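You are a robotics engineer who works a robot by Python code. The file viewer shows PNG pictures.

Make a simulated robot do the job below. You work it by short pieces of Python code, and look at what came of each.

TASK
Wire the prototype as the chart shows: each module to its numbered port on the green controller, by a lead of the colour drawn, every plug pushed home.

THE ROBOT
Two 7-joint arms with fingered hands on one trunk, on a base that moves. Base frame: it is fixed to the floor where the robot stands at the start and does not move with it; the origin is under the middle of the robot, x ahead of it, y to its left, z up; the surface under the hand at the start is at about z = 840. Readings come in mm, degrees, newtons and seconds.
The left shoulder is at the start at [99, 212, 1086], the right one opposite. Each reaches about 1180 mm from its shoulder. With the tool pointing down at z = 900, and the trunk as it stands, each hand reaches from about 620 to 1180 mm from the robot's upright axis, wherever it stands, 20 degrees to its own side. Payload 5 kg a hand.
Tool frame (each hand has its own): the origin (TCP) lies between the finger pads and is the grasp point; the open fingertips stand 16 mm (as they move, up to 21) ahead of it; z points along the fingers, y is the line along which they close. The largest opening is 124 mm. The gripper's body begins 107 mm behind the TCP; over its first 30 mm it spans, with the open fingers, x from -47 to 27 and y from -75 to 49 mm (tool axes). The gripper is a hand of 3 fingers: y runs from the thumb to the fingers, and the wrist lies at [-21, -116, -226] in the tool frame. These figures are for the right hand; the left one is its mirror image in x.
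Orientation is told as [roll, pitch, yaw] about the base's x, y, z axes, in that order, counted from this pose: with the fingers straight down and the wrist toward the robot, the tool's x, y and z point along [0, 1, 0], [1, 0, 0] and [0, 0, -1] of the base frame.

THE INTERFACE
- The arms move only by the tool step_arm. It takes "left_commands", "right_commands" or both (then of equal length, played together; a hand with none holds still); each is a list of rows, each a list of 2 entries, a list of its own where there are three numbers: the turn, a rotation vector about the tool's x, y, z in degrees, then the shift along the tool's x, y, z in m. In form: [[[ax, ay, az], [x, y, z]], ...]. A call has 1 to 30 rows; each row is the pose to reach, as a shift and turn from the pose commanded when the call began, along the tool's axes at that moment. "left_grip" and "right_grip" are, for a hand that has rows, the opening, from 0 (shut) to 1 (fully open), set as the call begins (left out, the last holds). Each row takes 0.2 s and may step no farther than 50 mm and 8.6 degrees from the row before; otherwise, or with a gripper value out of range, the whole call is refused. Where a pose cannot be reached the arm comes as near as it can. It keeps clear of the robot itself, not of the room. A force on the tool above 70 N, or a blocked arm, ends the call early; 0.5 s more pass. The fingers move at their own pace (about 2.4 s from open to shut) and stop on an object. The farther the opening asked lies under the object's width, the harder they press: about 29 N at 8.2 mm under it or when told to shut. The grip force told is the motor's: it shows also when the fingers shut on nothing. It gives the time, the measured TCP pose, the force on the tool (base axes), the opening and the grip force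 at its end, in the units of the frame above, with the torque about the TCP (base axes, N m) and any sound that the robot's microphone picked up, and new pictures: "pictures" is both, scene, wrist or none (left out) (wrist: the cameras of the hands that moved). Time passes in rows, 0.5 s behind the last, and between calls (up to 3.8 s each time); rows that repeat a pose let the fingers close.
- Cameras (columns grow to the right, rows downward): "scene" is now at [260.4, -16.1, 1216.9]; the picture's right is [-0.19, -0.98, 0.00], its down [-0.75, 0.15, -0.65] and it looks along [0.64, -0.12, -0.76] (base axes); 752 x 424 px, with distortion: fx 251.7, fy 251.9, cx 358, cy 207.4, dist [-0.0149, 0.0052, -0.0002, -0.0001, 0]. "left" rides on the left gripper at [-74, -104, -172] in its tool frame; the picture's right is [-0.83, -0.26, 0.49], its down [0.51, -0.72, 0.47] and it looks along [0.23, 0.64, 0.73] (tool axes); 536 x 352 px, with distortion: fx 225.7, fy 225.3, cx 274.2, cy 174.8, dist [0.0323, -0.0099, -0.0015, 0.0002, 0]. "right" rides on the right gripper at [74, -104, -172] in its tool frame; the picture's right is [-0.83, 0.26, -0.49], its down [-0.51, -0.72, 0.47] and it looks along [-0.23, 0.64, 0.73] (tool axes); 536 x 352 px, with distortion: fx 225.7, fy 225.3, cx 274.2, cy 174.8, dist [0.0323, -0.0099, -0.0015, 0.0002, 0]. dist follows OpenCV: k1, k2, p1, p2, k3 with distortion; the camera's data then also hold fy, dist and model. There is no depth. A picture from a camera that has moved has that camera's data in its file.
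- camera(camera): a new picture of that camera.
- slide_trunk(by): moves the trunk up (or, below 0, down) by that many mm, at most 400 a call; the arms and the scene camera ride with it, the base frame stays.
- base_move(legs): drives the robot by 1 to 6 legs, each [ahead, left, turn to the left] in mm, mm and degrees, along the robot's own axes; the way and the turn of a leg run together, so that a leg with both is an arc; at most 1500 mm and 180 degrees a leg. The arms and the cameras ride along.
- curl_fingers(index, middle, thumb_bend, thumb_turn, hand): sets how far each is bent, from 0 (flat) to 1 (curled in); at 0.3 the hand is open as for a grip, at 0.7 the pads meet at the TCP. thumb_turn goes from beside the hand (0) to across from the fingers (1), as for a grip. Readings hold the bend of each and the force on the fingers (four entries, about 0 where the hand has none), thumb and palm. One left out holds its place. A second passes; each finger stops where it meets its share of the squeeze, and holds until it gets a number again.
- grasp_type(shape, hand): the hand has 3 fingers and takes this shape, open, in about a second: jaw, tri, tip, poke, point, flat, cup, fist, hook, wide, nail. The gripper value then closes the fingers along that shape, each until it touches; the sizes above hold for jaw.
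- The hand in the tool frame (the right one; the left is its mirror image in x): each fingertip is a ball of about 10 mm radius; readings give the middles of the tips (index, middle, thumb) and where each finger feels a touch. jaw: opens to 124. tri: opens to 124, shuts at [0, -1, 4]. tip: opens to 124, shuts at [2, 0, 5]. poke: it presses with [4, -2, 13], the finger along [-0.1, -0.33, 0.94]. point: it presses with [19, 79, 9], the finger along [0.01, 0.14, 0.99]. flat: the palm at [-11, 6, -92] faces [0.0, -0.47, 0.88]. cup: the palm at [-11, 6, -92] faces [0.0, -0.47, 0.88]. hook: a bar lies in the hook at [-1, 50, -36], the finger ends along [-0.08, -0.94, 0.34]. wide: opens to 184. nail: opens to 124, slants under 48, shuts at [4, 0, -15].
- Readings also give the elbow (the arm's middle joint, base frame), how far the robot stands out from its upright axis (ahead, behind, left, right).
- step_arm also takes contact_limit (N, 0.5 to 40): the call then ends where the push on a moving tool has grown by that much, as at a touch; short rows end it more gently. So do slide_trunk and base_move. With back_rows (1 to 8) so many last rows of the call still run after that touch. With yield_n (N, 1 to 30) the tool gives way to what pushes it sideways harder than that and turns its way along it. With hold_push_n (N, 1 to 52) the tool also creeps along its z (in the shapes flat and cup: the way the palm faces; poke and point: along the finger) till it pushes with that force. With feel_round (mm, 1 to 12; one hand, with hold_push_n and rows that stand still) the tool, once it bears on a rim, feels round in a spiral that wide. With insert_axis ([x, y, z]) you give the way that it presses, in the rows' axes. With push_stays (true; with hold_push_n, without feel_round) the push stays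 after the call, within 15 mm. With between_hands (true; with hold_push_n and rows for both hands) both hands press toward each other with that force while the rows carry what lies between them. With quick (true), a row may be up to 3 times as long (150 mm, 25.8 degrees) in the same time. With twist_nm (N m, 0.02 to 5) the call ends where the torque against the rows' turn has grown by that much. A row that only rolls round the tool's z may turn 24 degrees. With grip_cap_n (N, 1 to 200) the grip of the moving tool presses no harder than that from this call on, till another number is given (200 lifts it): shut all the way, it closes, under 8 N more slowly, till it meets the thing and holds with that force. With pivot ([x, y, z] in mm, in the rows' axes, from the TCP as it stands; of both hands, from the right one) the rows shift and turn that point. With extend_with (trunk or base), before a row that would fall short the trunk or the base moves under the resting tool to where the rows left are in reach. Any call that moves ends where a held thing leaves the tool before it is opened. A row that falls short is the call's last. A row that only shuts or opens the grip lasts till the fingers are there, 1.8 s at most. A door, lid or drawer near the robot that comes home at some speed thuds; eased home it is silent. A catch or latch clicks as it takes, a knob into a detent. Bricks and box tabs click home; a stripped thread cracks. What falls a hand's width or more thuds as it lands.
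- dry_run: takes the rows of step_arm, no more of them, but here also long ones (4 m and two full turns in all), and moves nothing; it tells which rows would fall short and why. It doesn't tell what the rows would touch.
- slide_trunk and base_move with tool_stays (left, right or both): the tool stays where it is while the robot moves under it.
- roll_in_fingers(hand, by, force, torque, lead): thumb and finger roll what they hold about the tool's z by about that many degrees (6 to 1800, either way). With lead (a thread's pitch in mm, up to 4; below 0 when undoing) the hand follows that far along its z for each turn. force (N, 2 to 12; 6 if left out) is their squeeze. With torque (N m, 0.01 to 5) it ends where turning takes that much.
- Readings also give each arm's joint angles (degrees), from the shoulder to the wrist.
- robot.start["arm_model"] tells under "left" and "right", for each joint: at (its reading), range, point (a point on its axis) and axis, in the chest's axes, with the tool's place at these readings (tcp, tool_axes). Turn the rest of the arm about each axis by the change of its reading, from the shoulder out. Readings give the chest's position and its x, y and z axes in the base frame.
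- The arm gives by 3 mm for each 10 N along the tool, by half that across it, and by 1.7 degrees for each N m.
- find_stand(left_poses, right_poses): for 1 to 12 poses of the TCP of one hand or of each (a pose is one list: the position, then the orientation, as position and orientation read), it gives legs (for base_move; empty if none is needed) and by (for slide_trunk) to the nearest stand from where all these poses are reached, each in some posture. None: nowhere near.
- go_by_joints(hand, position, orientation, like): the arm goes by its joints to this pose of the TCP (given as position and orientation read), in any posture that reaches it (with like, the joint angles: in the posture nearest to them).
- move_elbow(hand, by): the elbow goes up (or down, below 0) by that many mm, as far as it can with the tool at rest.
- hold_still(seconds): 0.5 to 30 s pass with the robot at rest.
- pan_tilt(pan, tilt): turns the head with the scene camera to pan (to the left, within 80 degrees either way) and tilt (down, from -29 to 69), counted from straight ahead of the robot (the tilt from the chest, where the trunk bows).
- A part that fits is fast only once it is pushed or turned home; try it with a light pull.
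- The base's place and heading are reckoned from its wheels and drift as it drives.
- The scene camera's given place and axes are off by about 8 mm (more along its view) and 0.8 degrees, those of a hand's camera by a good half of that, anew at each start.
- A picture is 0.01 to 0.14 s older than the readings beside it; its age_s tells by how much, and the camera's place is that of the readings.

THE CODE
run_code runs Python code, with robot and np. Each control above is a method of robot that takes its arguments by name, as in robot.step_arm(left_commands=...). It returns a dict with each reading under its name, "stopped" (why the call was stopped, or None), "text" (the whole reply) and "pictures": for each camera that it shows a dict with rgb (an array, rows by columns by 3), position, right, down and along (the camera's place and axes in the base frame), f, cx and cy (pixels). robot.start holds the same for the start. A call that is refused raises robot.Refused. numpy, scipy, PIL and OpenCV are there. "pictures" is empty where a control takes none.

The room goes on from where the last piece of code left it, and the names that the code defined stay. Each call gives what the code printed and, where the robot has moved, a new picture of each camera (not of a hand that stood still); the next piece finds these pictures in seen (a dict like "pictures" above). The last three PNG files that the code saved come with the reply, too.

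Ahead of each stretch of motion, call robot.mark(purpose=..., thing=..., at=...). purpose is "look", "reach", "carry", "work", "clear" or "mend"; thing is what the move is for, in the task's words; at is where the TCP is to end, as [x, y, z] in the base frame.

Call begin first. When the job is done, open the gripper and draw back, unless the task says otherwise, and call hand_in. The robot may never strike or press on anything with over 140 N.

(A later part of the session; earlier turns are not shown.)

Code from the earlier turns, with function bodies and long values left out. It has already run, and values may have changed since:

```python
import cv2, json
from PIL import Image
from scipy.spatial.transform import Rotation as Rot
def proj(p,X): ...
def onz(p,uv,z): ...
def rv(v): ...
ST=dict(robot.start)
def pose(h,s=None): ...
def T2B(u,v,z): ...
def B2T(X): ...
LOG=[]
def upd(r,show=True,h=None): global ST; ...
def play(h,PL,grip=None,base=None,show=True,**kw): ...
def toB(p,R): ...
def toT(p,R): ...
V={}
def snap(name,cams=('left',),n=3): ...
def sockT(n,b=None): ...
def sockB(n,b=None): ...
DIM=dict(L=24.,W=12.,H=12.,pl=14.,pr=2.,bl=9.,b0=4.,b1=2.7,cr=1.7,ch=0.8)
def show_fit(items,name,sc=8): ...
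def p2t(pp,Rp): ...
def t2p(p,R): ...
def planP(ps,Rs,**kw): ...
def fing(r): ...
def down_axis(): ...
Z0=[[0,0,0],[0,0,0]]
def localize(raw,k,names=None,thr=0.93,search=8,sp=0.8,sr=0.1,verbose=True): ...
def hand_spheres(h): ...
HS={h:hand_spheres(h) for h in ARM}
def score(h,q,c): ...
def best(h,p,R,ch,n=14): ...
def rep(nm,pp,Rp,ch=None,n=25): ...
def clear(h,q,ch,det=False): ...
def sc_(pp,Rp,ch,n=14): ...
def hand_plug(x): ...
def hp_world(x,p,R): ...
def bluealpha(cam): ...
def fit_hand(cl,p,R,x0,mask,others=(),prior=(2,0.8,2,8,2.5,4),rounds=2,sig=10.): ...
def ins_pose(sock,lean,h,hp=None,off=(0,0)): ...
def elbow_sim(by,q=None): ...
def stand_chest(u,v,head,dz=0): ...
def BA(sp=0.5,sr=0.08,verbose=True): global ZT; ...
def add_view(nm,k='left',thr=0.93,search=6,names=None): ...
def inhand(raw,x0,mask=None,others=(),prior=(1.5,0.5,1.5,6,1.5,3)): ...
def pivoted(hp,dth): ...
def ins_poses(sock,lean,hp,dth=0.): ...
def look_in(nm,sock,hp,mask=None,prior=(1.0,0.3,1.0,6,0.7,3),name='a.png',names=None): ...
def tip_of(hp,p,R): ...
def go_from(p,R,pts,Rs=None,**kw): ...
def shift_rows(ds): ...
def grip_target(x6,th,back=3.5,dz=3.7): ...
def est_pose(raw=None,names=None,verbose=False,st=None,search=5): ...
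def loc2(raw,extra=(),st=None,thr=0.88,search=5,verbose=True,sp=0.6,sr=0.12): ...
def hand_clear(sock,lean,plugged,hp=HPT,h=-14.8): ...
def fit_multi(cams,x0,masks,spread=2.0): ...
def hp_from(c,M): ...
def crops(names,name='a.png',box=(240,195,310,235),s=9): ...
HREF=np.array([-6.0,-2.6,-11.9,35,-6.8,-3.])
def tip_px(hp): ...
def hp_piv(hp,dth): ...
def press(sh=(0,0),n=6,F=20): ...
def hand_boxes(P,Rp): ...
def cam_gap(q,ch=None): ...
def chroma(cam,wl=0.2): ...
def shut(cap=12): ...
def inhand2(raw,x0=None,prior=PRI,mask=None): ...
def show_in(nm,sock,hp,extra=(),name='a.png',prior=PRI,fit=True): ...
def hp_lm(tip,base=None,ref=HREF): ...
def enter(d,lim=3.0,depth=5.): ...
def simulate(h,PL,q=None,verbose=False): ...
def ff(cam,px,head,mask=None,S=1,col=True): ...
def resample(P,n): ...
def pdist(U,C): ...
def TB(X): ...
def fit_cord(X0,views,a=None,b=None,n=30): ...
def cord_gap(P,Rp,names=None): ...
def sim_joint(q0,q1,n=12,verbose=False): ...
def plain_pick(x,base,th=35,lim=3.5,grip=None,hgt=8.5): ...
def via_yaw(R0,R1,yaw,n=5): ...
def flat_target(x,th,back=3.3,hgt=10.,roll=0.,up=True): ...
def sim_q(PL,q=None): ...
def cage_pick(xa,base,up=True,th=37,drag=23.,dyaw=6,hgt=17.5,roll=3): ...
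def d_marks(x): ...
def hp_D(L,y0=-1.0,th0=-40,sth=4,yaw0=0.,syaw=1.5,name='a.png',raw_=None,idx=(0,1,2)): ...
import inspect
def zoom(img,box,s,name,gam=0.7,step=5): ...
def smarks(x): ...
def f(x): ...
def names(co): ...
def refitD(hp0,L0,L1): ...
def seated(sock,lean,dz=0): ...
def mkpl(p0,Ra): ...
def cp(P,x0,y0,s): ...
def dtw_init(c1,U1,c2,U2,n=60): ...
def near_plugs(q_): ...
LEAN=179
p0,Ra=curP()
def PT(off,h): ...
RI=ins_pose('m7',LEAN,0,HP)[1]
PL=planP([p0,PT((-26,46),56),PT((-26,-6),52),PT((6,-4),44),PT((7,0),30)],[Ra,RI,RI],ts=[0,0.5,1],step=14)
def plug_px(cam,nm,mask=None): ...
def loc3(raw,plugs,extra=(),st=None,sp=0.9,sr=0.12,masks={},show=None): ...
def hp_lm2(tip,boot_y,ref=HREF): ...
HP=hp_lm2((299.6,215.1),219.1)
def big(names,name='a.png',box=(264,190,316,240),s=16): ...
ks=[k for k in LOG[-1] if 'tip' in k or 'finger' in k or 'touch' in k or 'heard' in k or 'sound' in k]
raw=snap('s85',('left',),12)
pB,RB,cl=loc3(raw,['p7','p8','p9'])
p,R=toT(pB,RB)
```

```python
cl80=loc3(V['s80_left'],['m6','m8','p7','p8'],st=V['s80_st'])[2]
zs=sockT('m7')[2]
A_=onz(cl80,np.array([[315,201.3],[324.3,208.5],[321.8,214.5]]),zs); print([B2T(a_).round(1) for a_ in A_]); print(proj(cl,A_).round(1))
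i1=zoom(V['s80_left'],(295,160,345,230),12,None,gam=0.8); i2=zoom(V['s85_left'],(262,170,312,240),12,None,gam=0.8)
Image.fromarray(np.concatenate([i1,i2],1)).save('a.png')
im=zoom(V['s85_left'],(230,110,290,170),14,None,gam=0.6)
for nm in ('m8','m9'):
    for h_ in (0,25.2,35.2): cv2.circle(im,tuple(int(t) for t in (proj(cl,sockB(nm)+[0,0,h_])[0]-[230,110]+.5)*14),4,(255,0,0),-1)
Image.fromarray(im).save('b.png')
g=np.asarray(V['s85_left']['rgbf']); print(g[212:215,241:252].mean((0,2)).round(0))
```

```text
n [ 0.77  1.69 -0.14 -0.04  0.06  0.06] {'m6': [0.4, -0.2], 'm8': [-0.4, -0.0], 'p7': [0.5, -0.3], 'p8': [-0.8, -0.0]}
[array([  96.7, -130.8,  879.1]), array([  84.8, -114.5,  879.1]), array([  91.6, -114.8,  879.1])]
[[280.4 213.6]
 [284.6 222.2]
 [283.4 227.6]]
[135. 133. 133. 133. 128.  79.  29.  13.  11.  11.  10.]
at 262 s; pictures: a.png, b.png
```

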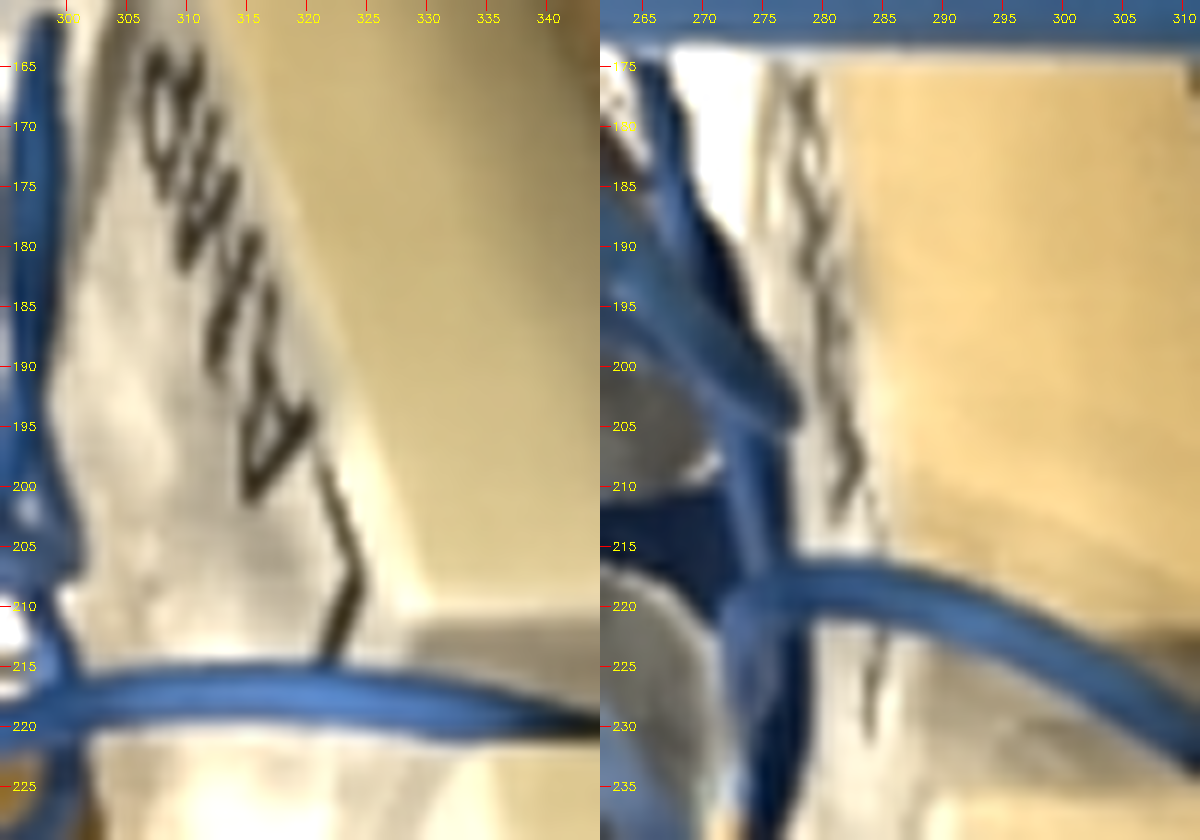

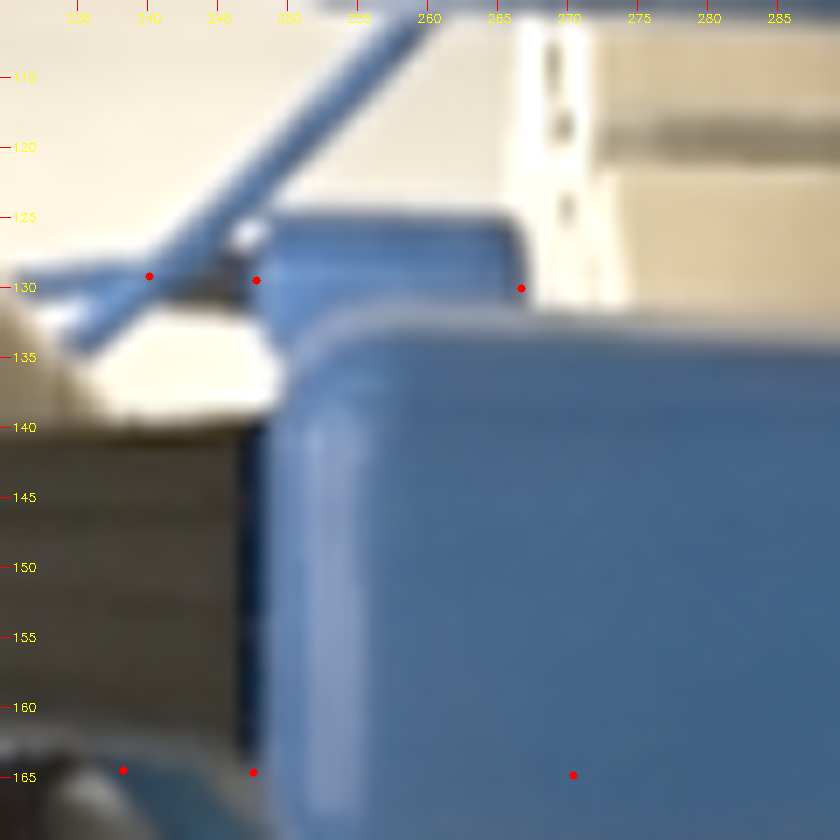

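```python
robot.mark(purpose='work',thing='blue plug in the LAMP, light pull',at=(np.array(ST['left_position'])+[0,0,8]).round().tolist())
r=robot.step_arm(left_commands=shift_rows([[0,0,9],[0,0,16]])); upd(r,True,'left'); fing(r)
raw=snap('s86',('left',),12)
pB,RB,cl=loc3(raw,['p7','p8','p9']); p,R=toT(pB,RB); print((tip_of(HP,p,R)-sockT('m7')).round(1),proj(cl,[sockB('m7'),sockB('m7')+[0,0,25.2]]),proj(cl,A_).round(1))
big(['s85','s86'],box=(232,185,299,245),s=12)
g=np.asarray(raw['rgbf']); print(g[212:215,241:256].mean((0,2)).round(0))
```

```text
left t 262.5 p [876.6, -410.2, 886.7] o [53.5, -10.8, -112.2] F [-3.4, 4.7, 4.6] w 3.6 g 29.2 q [93.8, 41.1, -75.2, 105.3, 45.1, -24.6, -31.4] elb [663.1, 211.6, 1012.5]
  | left joints allow a turn about the tool's z of: [230.0, -250.0]
   tips [[-7.2, 10.3, -14.2], [12.8, -1.9, -70.9], [0.8, -14.2, -17.4]] ff [26.6, 0.0, 0.1, 0.0, 29.6, 0.1] T [0.07, 0.04, -0.04] {'left_touch': [[-1.4, 3.9, -9.6], None, [-0.3, -8.3, -8.7]]}
n [ 0.25  1.86  0.3  -0.04  0.01  0.01] {'p7': [0.4, -0.5], 'p8': [-0.7, -0.4], 'p9': [0.2, 0.0]}
[ -2.8   0.4 -18.7] [[278.14872138 216.96210697]
 [249.31842276 217.46054155]] [[282.9 212.4]
 [287.7 220.8]
 [286.4 226.3]]
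[139. 140. 138. 138. 137. 137. 136.  77.  30.  17.  15.  14.  12.  11.
  10.]
at 262 s; pictures: scene, a.png
```

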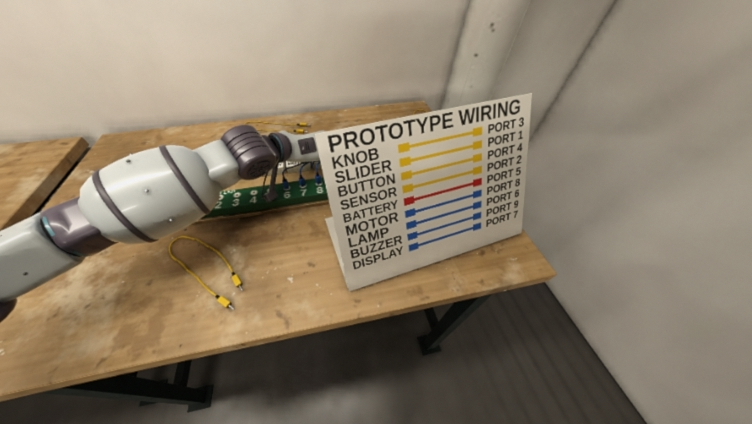

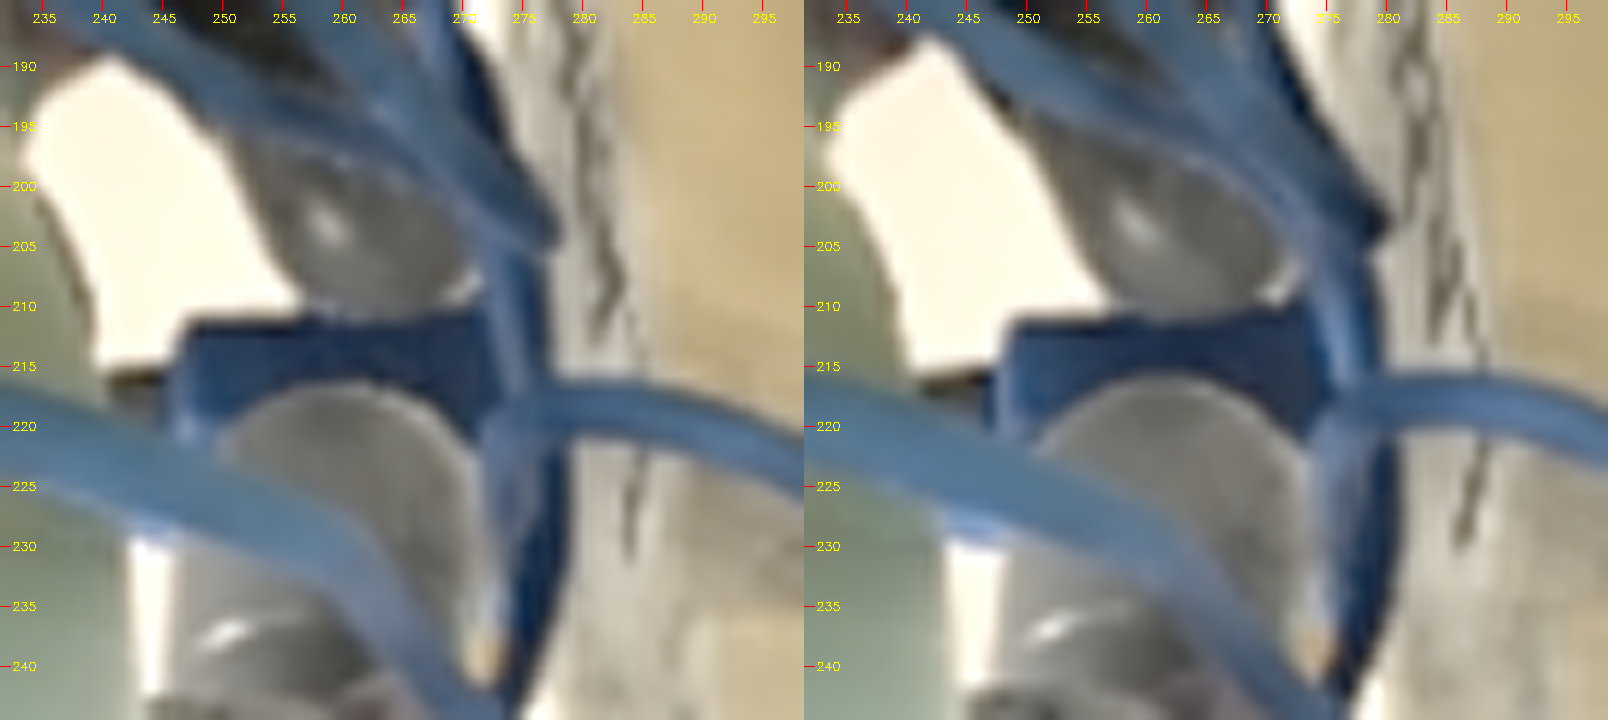

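```python
r=robot.step_arm(left_commands=shift_rows([[-0.7,0.7,3],[-1,1,5.5]])); upd(r,True,'left'); fing(r)
raw=snap('s87',('left',),12)
pB,RB,cl=loc3(raw,['p7','p8','p9']); p,R=toT(pB,RB); print((tip_of(HP,p,R)-sockT('m7')).round(1),proj(cl,[sockB('m7'),sockB('m7')+[0,0,25.2]]),proj(cl,A_).round(1))
big(['s86','s87'],box=(232,185,299,245),s=12)
g=np.asarray(raw['rgbf']); print(g[212:215,241:256].mean((0,2)).round(0))
```

```text
left t 263.2 p [876.2, -409.9, 887.8] o [53.5, -10.8, -112.2] F [-2.7, 2.4, -1.4] w 3.2 g 29.1 q [93.9, 41.2, -75.1, 105.6, 45.0, -24.9, -31.3] elb [663.5, 213.9, 1016.4]
  | left joints allow a turn about the tool's z of: [230.0, -250.0]
   tips [[-7.2, 10.3, -14.2], [12.8, -1.9, -70.9], [0.8, -14.2, -17.4]] ff [26.4, 0.0, 0.0, 0.0, 27.4, 0.0] T [0.0, 0.01, 0.03] {'left_touch': [[-2.7, 4.3, -8.6], None, [0.5, -7.2, -9.7]]}
n [ 0.66  1.86  0.09 -0.03  0.02  0.01] {'p7': [0.2, -0.9], 'p8': [-0.8, -0.3], 'p9': [0.2, 0.1]}
[ -2.6   0.  -17.8] [[279.30258657 217.21471616]
 [250.44606301 217.71814606]] [[284.3 212.7]
 [289.2 221.1]
 [287.9 226.5]]
[134. 140. 138. 138. 138. 138. 136. 113.  51.  17.  11.  12.  10.  10.
  10.]
at 263 s; pictures: scene, a.png
```

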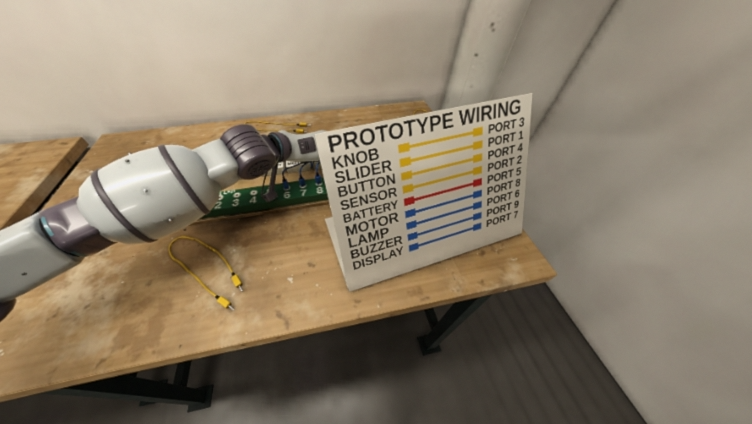

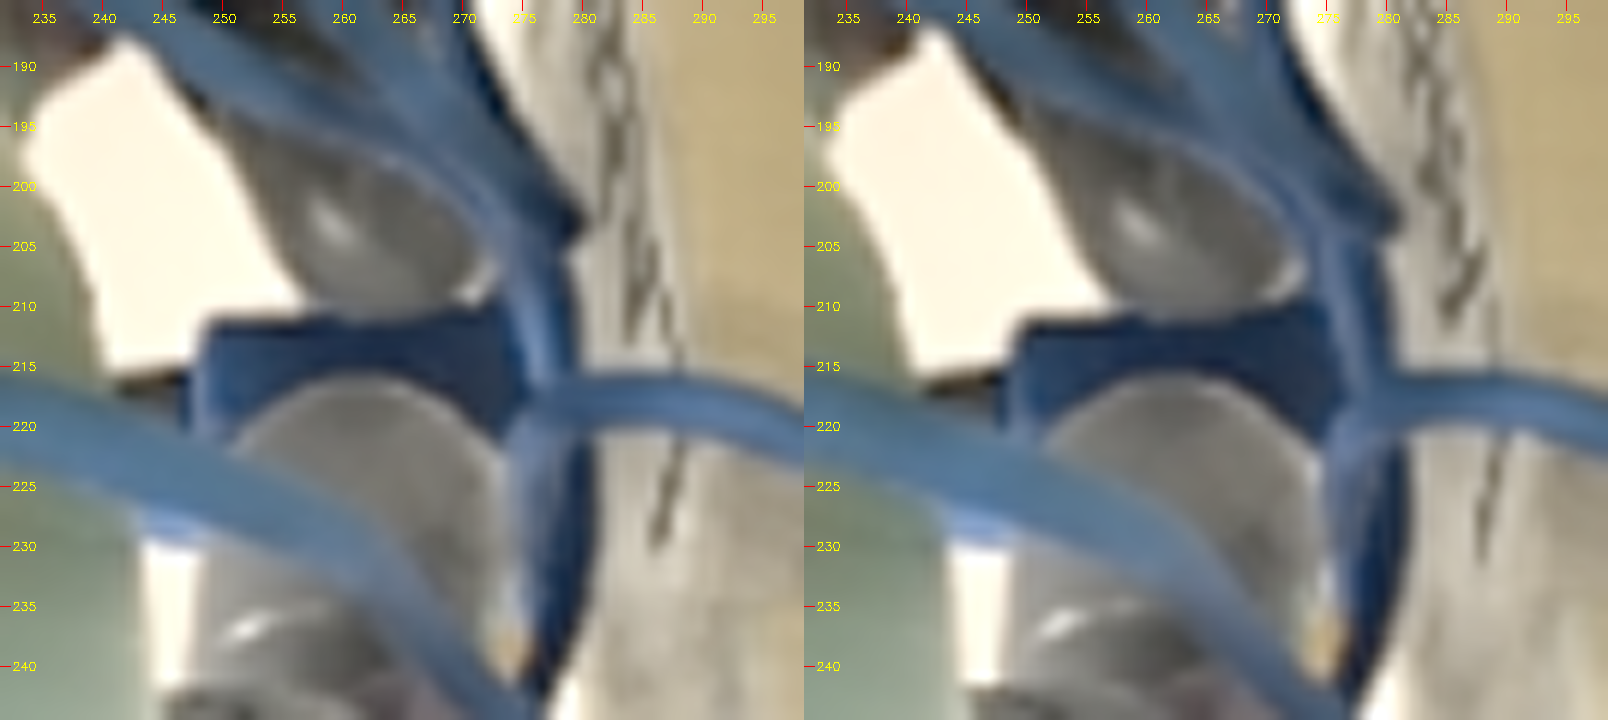

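```python
print(RI.round(3)); print(R.round(3)); print(hand_plug(HREF)[1].round(3)); print(hand_plug(HP)[1].round(3), HP)
print(np.degrees(Rot.from_matrix(R@RI.T).as_rotvec()).round(1))
for n_ in ('s77','s78','s79','s80'):
    print(n_,toT(*pose('left',V[n_+'_st']))[1][2].round(3))
```

```text
[[ 0.603 -0.069  0.794]
 [ 0.054 -0.99  -0.127]
 [ 0.796  0.12  -0.594]]
[[ 0.607 -0.076  0.791]
 [ 0.104 -0.979 -0.174]
 [ 0.788  0.188 -0.586]]
[[-0.813 -0.067 -0.578]
 [-0.118  0.992  0.052]
 [ 0.57   0.111 -0.814]]
[[-0.797 -0.065 -0.601]
 [-0.12   0.991  0.052]
 [ 0.592  0.113 -0.798]] [ -5.78699284  -4.14156243 -11.33995387  36.62551277  -6.88185409
  -3.        ]
[-3.9  0.2 -0.4]
s77 [-0.565  0.007 -0.825]
s78 [ 0.801  0.182 -0.57 ]
s79 [ 0.788  0.189 -0.585]
s80 [ 0.788  0.189 -0.585]
at 263 s; pictures: none, as the robot has not moved
```

```python
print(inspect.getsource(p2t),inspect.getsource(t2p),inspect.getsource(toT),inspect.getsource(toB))
print(toT(*PL[-1])[1].round(3)); print(toT(*PL[0])[1].round(3)); print(Ra.round(3))
print([ (l['clock'],l.get('left_orientation')) for l in LOG[-14:]])
```

```text
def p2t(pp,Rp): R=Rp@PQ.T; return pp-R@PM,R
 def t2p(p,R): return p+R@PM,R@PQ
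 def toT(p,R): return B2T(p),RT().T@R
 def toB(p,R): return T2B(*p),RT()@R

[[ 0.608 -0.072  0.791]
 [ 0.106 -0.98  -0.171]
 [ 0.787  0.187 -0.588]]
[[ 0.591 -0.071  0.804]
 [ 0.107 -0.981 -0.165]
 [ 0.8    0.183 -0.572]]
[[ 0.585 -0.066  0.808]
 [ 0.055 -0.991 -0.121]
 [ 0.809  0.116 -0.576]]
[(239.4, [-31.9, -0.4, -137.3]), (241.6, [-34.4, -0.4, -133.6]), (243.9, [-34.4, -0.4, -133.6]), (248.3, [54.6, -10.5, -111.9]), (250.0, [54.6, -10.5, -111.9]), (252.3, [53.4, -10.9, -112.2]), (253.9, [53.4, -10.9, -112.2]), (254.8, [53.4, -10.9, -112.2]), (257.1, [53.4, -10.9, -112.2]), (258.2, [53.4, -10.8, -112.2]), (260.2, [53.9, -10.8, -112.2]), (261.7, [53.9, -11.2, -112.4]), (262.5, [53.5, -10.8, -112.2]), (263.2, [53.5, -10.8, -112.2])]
at 263 s; pictures: none, as the robot has not moved
```

```python
def PIN(sock,lean,h,hp=None,off=(0,0)): return t2p(*ins_pose(sock,lean,h,HP if hp is None else hp,off))
base=(pB,RB); p0,Ra=t2p(p,R)
P1,R1=PIN('m7',LEAN,-13,HREF,(0,-3.5)); print((P1-p0).round(1))
PL=planP([p0,P1],[Ra,R1],step=3); q1=simulate('left',PL); print(near_plugs(q1))
robot.mark(purpose='mend',thing='blue plug in the LAMP, cord caught under it',at=PL[-1][0].round().tolist())
r=robot.step_arm(left_commands=[Z0],left_grip=30/124); upd(r,True,'left'); fing(r)
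raw=snap('s88',('left',),8); pB,RB,cl=loc3(raw,['p7','p8','p9']); p,R=toT(pB,RB); p0,Ra=t2p(p,R)
PL=planP([p0,P1],[Ra,R1],step=3)
r=play('left',PL,base=(pB,RB)); fing(r)
raw=snap('s89',('left','right'),12)
big(['s88','s89'],box=(225,165,305,255),s=10); zoom(V['s89_right'],(135,170,205,230),13,'b.png',step=10,gam=0.9)
```

```text
[ 3.  -4.2  4.3]
n 3 q_end [ 94.  40. -75. 106.  42. -29. -31.] elbowT [-259.  372. 1015.] err 0.0 margin 38 cam 99 jump 1 {'chart': 107, 'table': 52, 'boxes': 2, 'feat': 18, 'plugs': 13}
[('m8', 15, 4, [91, -196, 917, 12]), ('m6', 16, 3, [114, -108, 900, 14]), ('p8', 24, 11, [37, -126, 964, 32]), ('p6', 17, 14, [-46, -30, 920, 22])]
left t 264.7 p [877.2, -411.2, 889.7] o [53.5, -10.9, -112.2] F [1.0, 0.0, 0.5] w 26.5 g 7.2 q [94.0, 41.1, -75.1, 105.5, 45.2, -24.9, -31.3] elb [660.5, 212.4, 1015.7]
  | left joints allow a turn about the tool's z of: [230.0, -250.0]
   tips [[-6.7, 16.7, -17.7], [13.9, -3.4, -61.0], [-2.3, -17.4, -19.8]] ff [0.0, 0.1, 0.0, 0.0, 0.2, 0.0] T [0.01, 0.0, 0.02] {}
n [ 0.37  2.03  0.14 -0.03  0.01  0.01] {'p7': [0.4, -0.9], 'p8': [-0.7, -0.3], 'p9': [0.1, 0.2]}
left t 265.9 p [879.8, -413.7, 892.9] o [55.0, -7.1, -111.4] F [-0.7, 0.6, -0.3] w 18.5 g 1.2 q [93.9, 39.9, -74.4, 106.1, 41.0, -29.3, -30.5] elb [664.6, 203.0, 1012.2]
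  | left joints allow a turn about the tool's z of: [230.0, -250.0]
   tips [[-5.1, 19.2, -15.4], [13.4, -4.4, -59.9], [-3.9, -18.7, -17.1]] ff [0.0, 0.1, 0.0, 0.0, 1.6, 0.1] T [0.0, 0.01, -0.02] {'left_touch': [None, None, [-3.8, -10.1, -16.2]]}
at 266 s; pictures: scene, left, a.png, b.png
```

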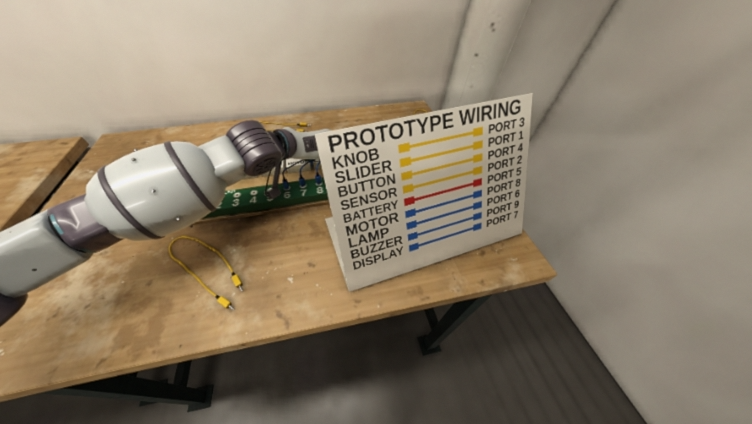

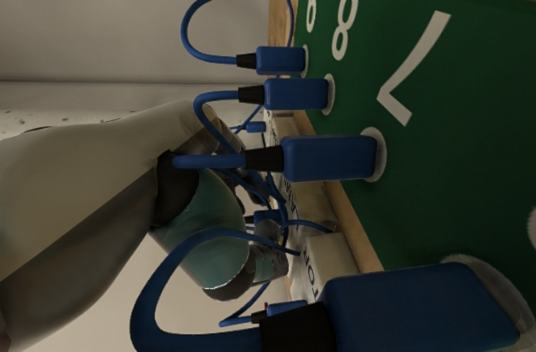

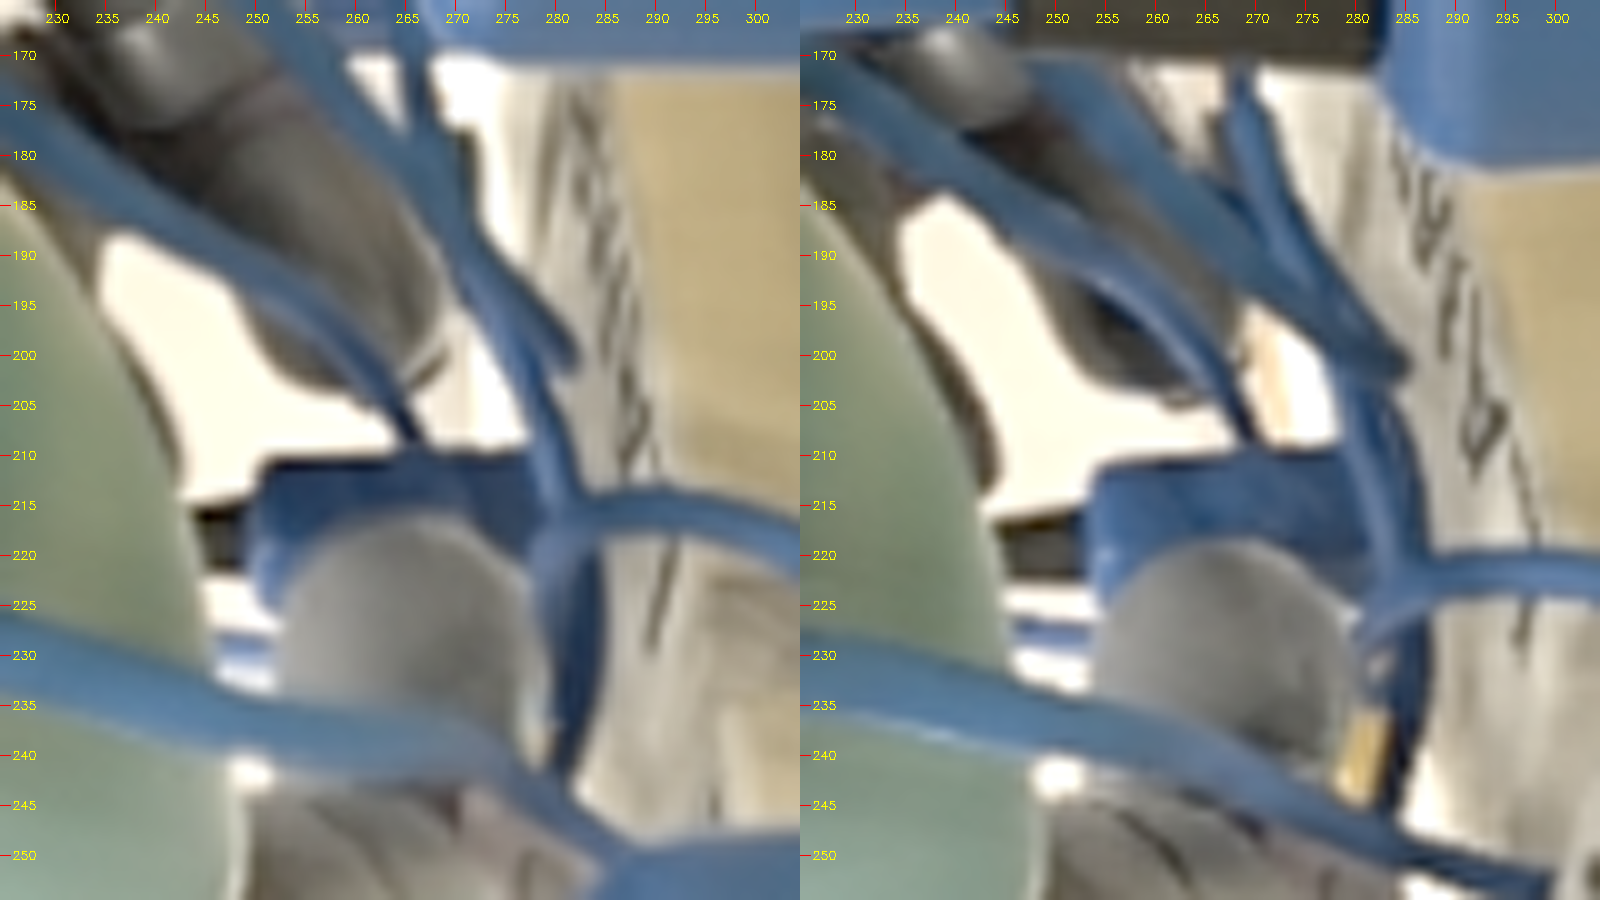

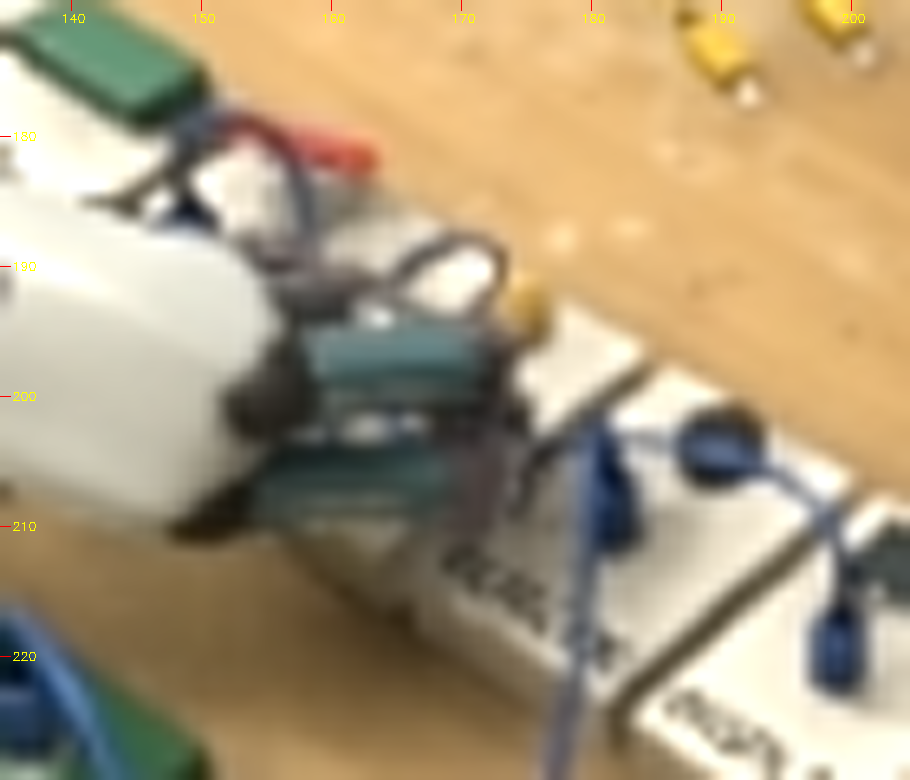

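```python
raw=snap('s90',('left',),30)
pB,RB,cl=loc3(raw,['p7','p8','p9']); p,R=toT(pB,RB); print((tip_of(HREF,p,R)-sockT('m7')).round(1),proj(cl,[sockB('m7'),sockB('m7')+[0,0,25.2]]),proj(cl,A_).round(1))
box=(262,192,302,250); s=20
im=np.asarray(raw['rgbf'])[box[1]:box[3],box[0]:box[2]]; im=np.clip((im/110)**0.6*255,0,255).astype(np.uint8); im=cv2.resize(im,None,fx=s,fy=s,interpolation=cv2.INTER_LANCZOS4); im2=im.copy()
def dr(P,col): cv2.polylines(im2,[(((proj(cl,P)-box[:2]+.5)*s-.5)*16).round().astype(np.int32)],True,col,1,cv2.LINE_AA,4)
sq=np.array([[5.5,5.5],[5.5,-5.5],[-5.5,-5.5],[-5.5,5.5]])
dr([T2B(*(sockT('m7')+[a_,b_,0])) for a_,b_ in sq],(255,0,0)); dr([T2B(*(sockT('m7')+[a_,b_,1.8])) for a_,b_ in sq],(0,255,0))
dr([T2B(*(sockT('m7')+[15*np.cos(t),15*np.sin(t),0])) for t in np.linspace(0,6.28,30)],(255,255,0))
Image.fromarray(np.concatenate([im,im2],1)).save('a.png')
print(np.asarray(raw['rgbf'])[212:215,248:258].mean((0,2)).round())
for l in LOG[-2:]: print({k:v for k,v in l.items() if k.startswith('left') and ('bend' in k or 'shape' in k or 'width' in k)})
```

```text
n [ 1.13  0.92  0.13 -0.02  0.02  0.01] {'p7': [0.1, -0.2], 'p8': [-1.0, -0.3], 'p9': [0.2, -0.0]}
[  0.1  -2.8 -13. ] [[285.24352056 216.65414868]
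 [256.0450099  219.27879352]] [[291.4 212.6]
 [298.4 221.7]
 [297.  227. ]]
[140. 140. 141. 141. 141. 108.  53.  31.  27.  25.]
{'left_gripper_width': 26.5, 'left_shape': 'nail', 'left_bend': [0.74, 0.95, 0.5, 1.0]}
{'left_gripper_width': 18.5, 'left_shape': 'nail', 'left_bend': [0.73, 0.95, 0.5, 1.0]}
at 266 s; pictures: a.png
```

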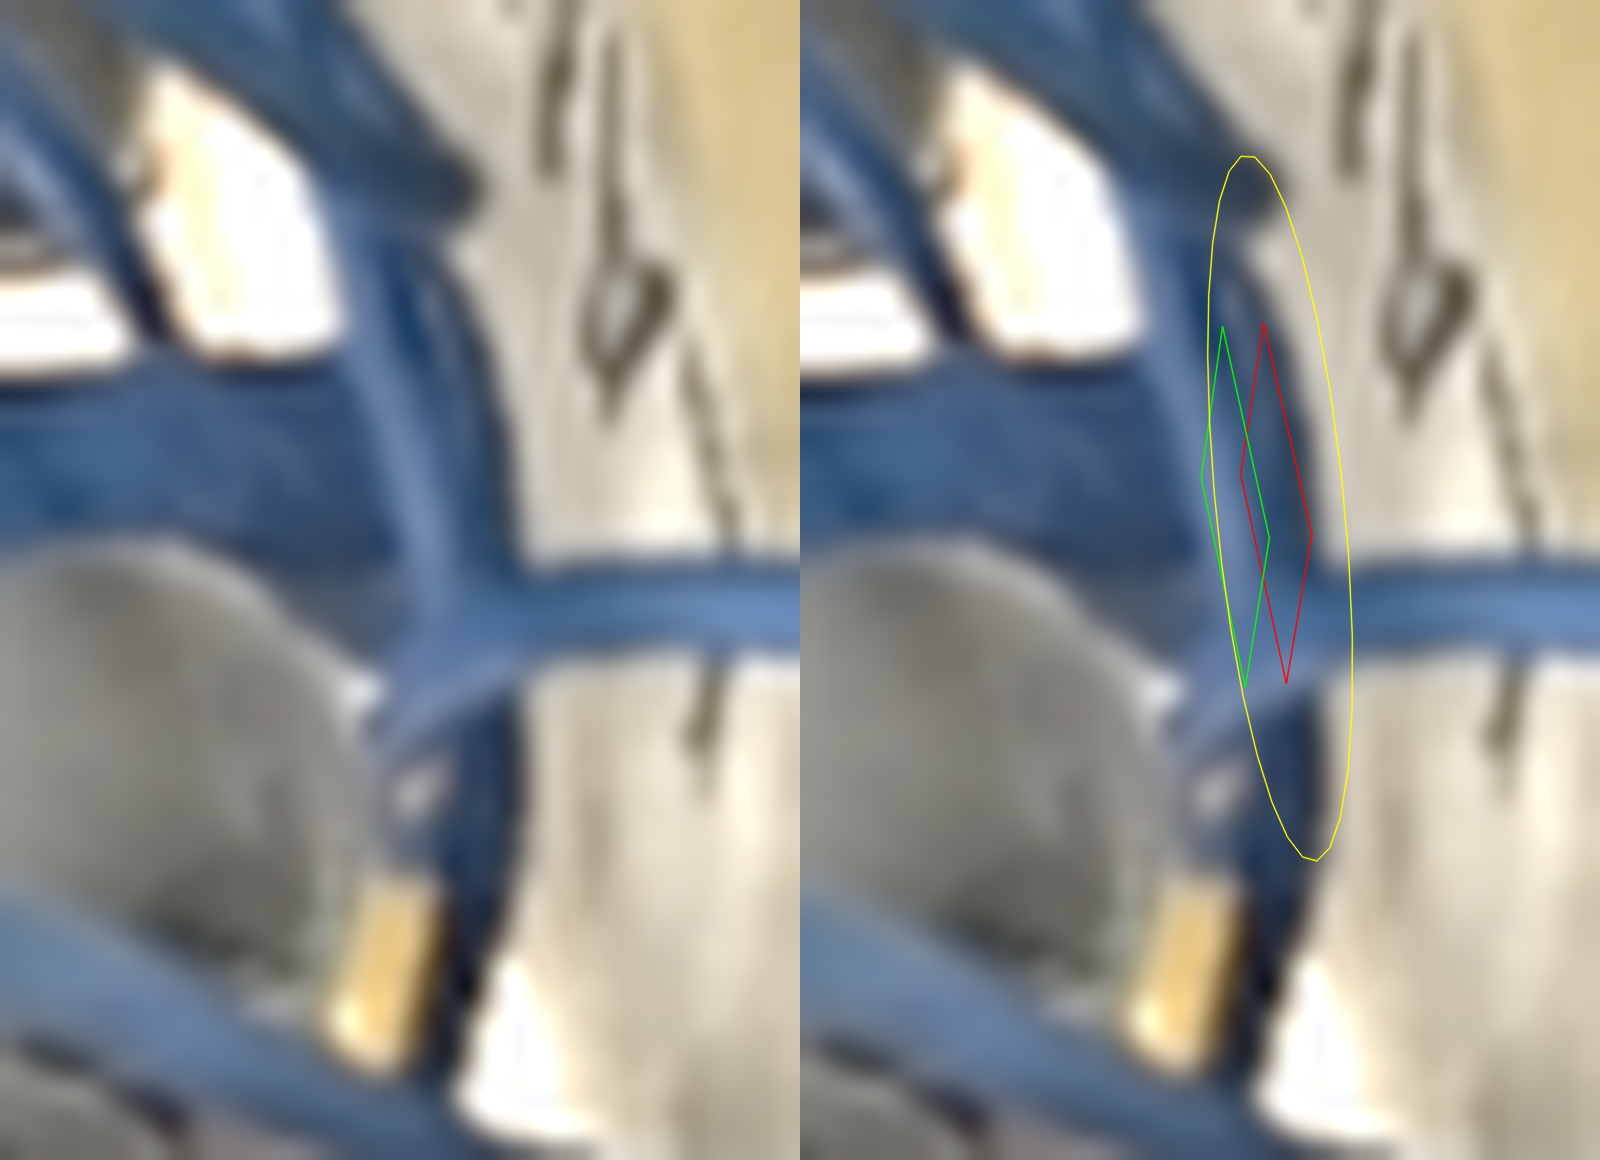

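```python
cr=localize(V['s82_right'],'right',thr=0.8); cl82=loc3(V['s82_left'],['p7','p8','p9'],st=V['s82_st'])[2]
i1=zoom(V['s90_left'],(235,100,305,215),8,None,gam=0.55); i2=zoom(V['s82_left'],(250,100,320,215),8,None,gam=0.55); Image.fromarray(np.concatenate([i1,i2],1)).save('a.png')
i1=zoom(V['s89_right'],(160,190,205,225),18,None,gam=0.7); i2=zoom(V['s82_right'],(160,190,205,225),18,None,gam=0.7); Image.fromarray(np.concatenate([i1,i2],1)).save('b.png')
T_=np.array(ST['left_fingertips']); print((p+T_@R.T).round(1))
```

```text
right ['p3', 'p4', 'p5', 'm1'] n [-0.39 -0.02 -0.42 -0.04 -0.04  0.11] rms 0.07
n [-0.02  1.37  0.1  -0.01  0.    0.01] {'p7': [0.7, -0.9], 'p8': [-0.9, -0.3], 'p9': [0.2, 0.3]}
[[ 116.5 -167.6  898.9]
 [  92.6 -137.6  936.4]
 [ 118.2 -129.8  896.2]]
at 266 s; pictures: a.png, b.png
```

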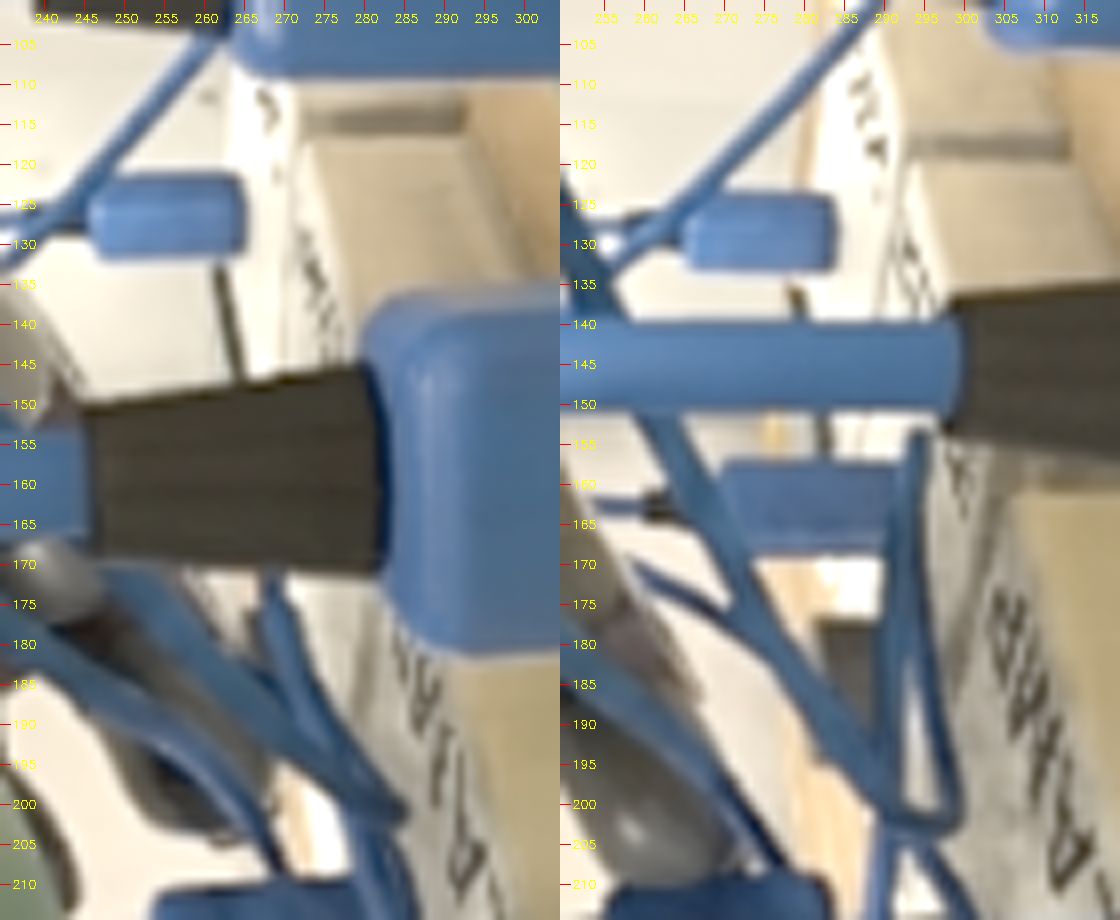

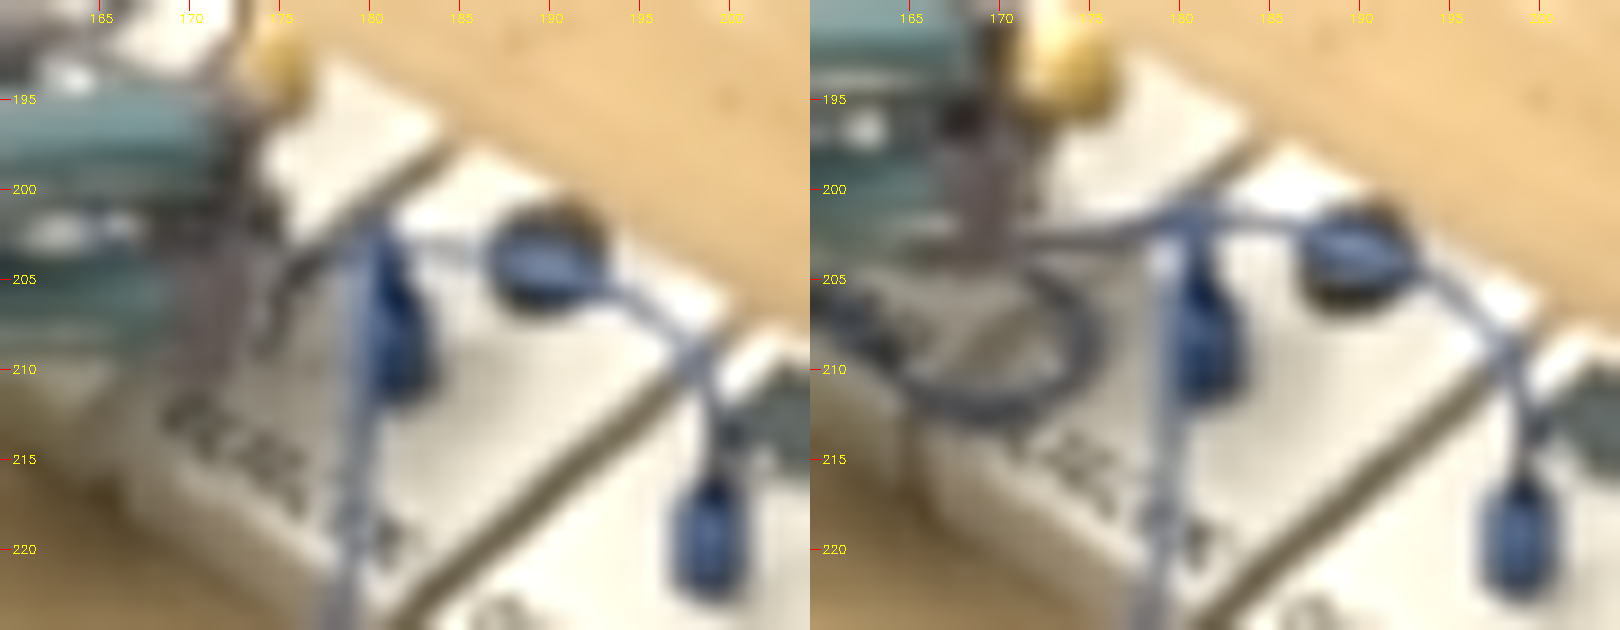

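```python
p0,Ra=t2p(p,R); base=(pB,RB)
P1=p0+[2,3.0,-1]; R1=rv([9,0,0])@Ra
pt,Rt_=p2t(P1-[0,0,4],R1); X=pt+HS['left'][:,:3]@Rt_.T
print(np.c_[X,X[:,2]-HS['left'][:,3]].round().astype(int)[:11].tolist())
PL=planP([p0,P1],[Ra,R1],step=3,astep=4); q1=simulate('left',PL); print(near_plugs(q1))
r=play('left',PL,22/124,base=base); fing(r)
r=robot.step_arm(left_commands=shift_rows([[0,0,0]]*3+[[-3,0,0],[-7,0,0],[-11,0,0],[-14,0,0]]),hold_push_n=6,insert_axis=down_axis()); upd(r,True,'left'); fing(r)
raw=snap('s91',('left',),16)
pB,RB,cl=loc3(raw,['p7','p8','p9']); p,R=toT(pB,RB); print((p+np.array(ST['left_fingertips'])@R.T).round(1),proj(cl,[sockB('m7'),sockB('m7')+[0,0,25.2]]))
def foot(raw,cl,sock,box,s=14,name='a.png',top=110):
    im=np.asarray(raw['rgbf'])[box[1]:box[3],box[0]:box[2]]; im=np.clip((im/top)**0.6*255,0,255).astype(np.uint8); im=cv2.resize(im,None,fx=s,fy=s,interpolation=cv2.INTER_LANCZOS4); im2=im.copy()
    sq=np.array([[5.5,5.5],[5.5,-5.5],[-5.5,-5.5],[-5.5,5.5]])
    for P,col in (([T2B(*(sockT(sock)+[a_,b_,0])) for a_,b_ in sq],(255,0,0)),([T2B(*(sockT(sock)+[a_,b_,25.2])) for a_,b_ in sq],(0,255,0)),([T2B(*(sockT(sock)+[15*np.cos(t),15*np.sin(t),0])) for t in np.linspace(0,6.28,30)],(255,255,0))):
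        cv2.polylines(im2,[(((proj(cl,P)-box[:2]+.5)*s-.5)*16).round().astype(np.int32)],True,col,1,cv2.LINE_AA,4)
    Image.fromarray(np.concatenate([im,im2],1)).save(name)
foot(raw,cl,'m7',(238,185,302,255),12)
```

```text
[[120, -158, 890, 880], [121, -131, 895, 885], [112, -179, 893, 882], [116, -105, 901, 887], [93, -194, 904, 892], [85, -94, 925, 908], [104, -176, 922, 910], [104, -144, 925, 913], [67, -188, 922, 908], [60, -105, 943, 921], [51, -173, 951, 924]]
n 3 q_end [ 99.  39. -78. 106.  43. -37. -34.] elbowT [-243.  363. 1036.] err 0.0 margin 38 cam 99 jump 3 {'chart': 89, 'table': 62, 'boxes': 6, 'feat': 16, 'plugs': 13}
[('m8', 14, 4, [93, -194, 908, 12]), ('m6', 13, 3, [116, -105, 905, 14]), ('p6', 20, 14, [-44, -32, 937, 22])]
left t 266.8 p [880.1, -412.0, 891.8] o [54.5, 2.0, -111.6] F [-0.5, -0.5, 0.3] w 21.7 g 0.1 q [98.4, 38.6, -77.8, 106.0, 42.7, -36.7, -34.0] elb [675.2, 187.7, 1037.9]
  | left joints allow a turn about the tool's z of: [220.0, -250.0]
   tips [[-5.8, 21.3, -14.6], [12.9, -4.4, -57.0], [-3.7, -21.5, -16.2]] ff [0.0, 0.0, 0.0, 0.0, 0.1, 0.0] T [-0.02, 0.03, -0.01] {}
left t 268.7 p [871.7, -407.7, 885.3] o [54.6, 1.7, -111.4] F [5.7, -2.4, 7.1] w 22.4 g 0.1 q [96.9, 39.1, -77.2, 107.7, 40.6, -37.4, -32.7] elb [671.7, 196.2, 1025.0]
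  | left joints allow a turn about the tool's z of: [220.0, -250.0]
   tips [[-5.8, 21.3, -14.6], [12.9, -4.4, -57.0], [-2.2, -21.3, -16.3]] ff [0.0, 0.0, 0.0, 0.0, 0.0, 0.0] T [-0.04, 0.13, 0.08] {}
n [ 0.88  0.7  -0.14 -0.01  0.03  0.02] {'p7': [0.4, -0.9], 'p8': [-1.0, 0.2], 'p9': [0.1, 0.1]}
[[ 107.  -166.7  888.1]
 [  84.9 -140.8  928.8]
 [ 110.4 -124.4  893.4]] [[276.12158615 219.18107899]
 [248.70363174 225.47648677]]
at 269 s; pictures: scene, left, a.png
```

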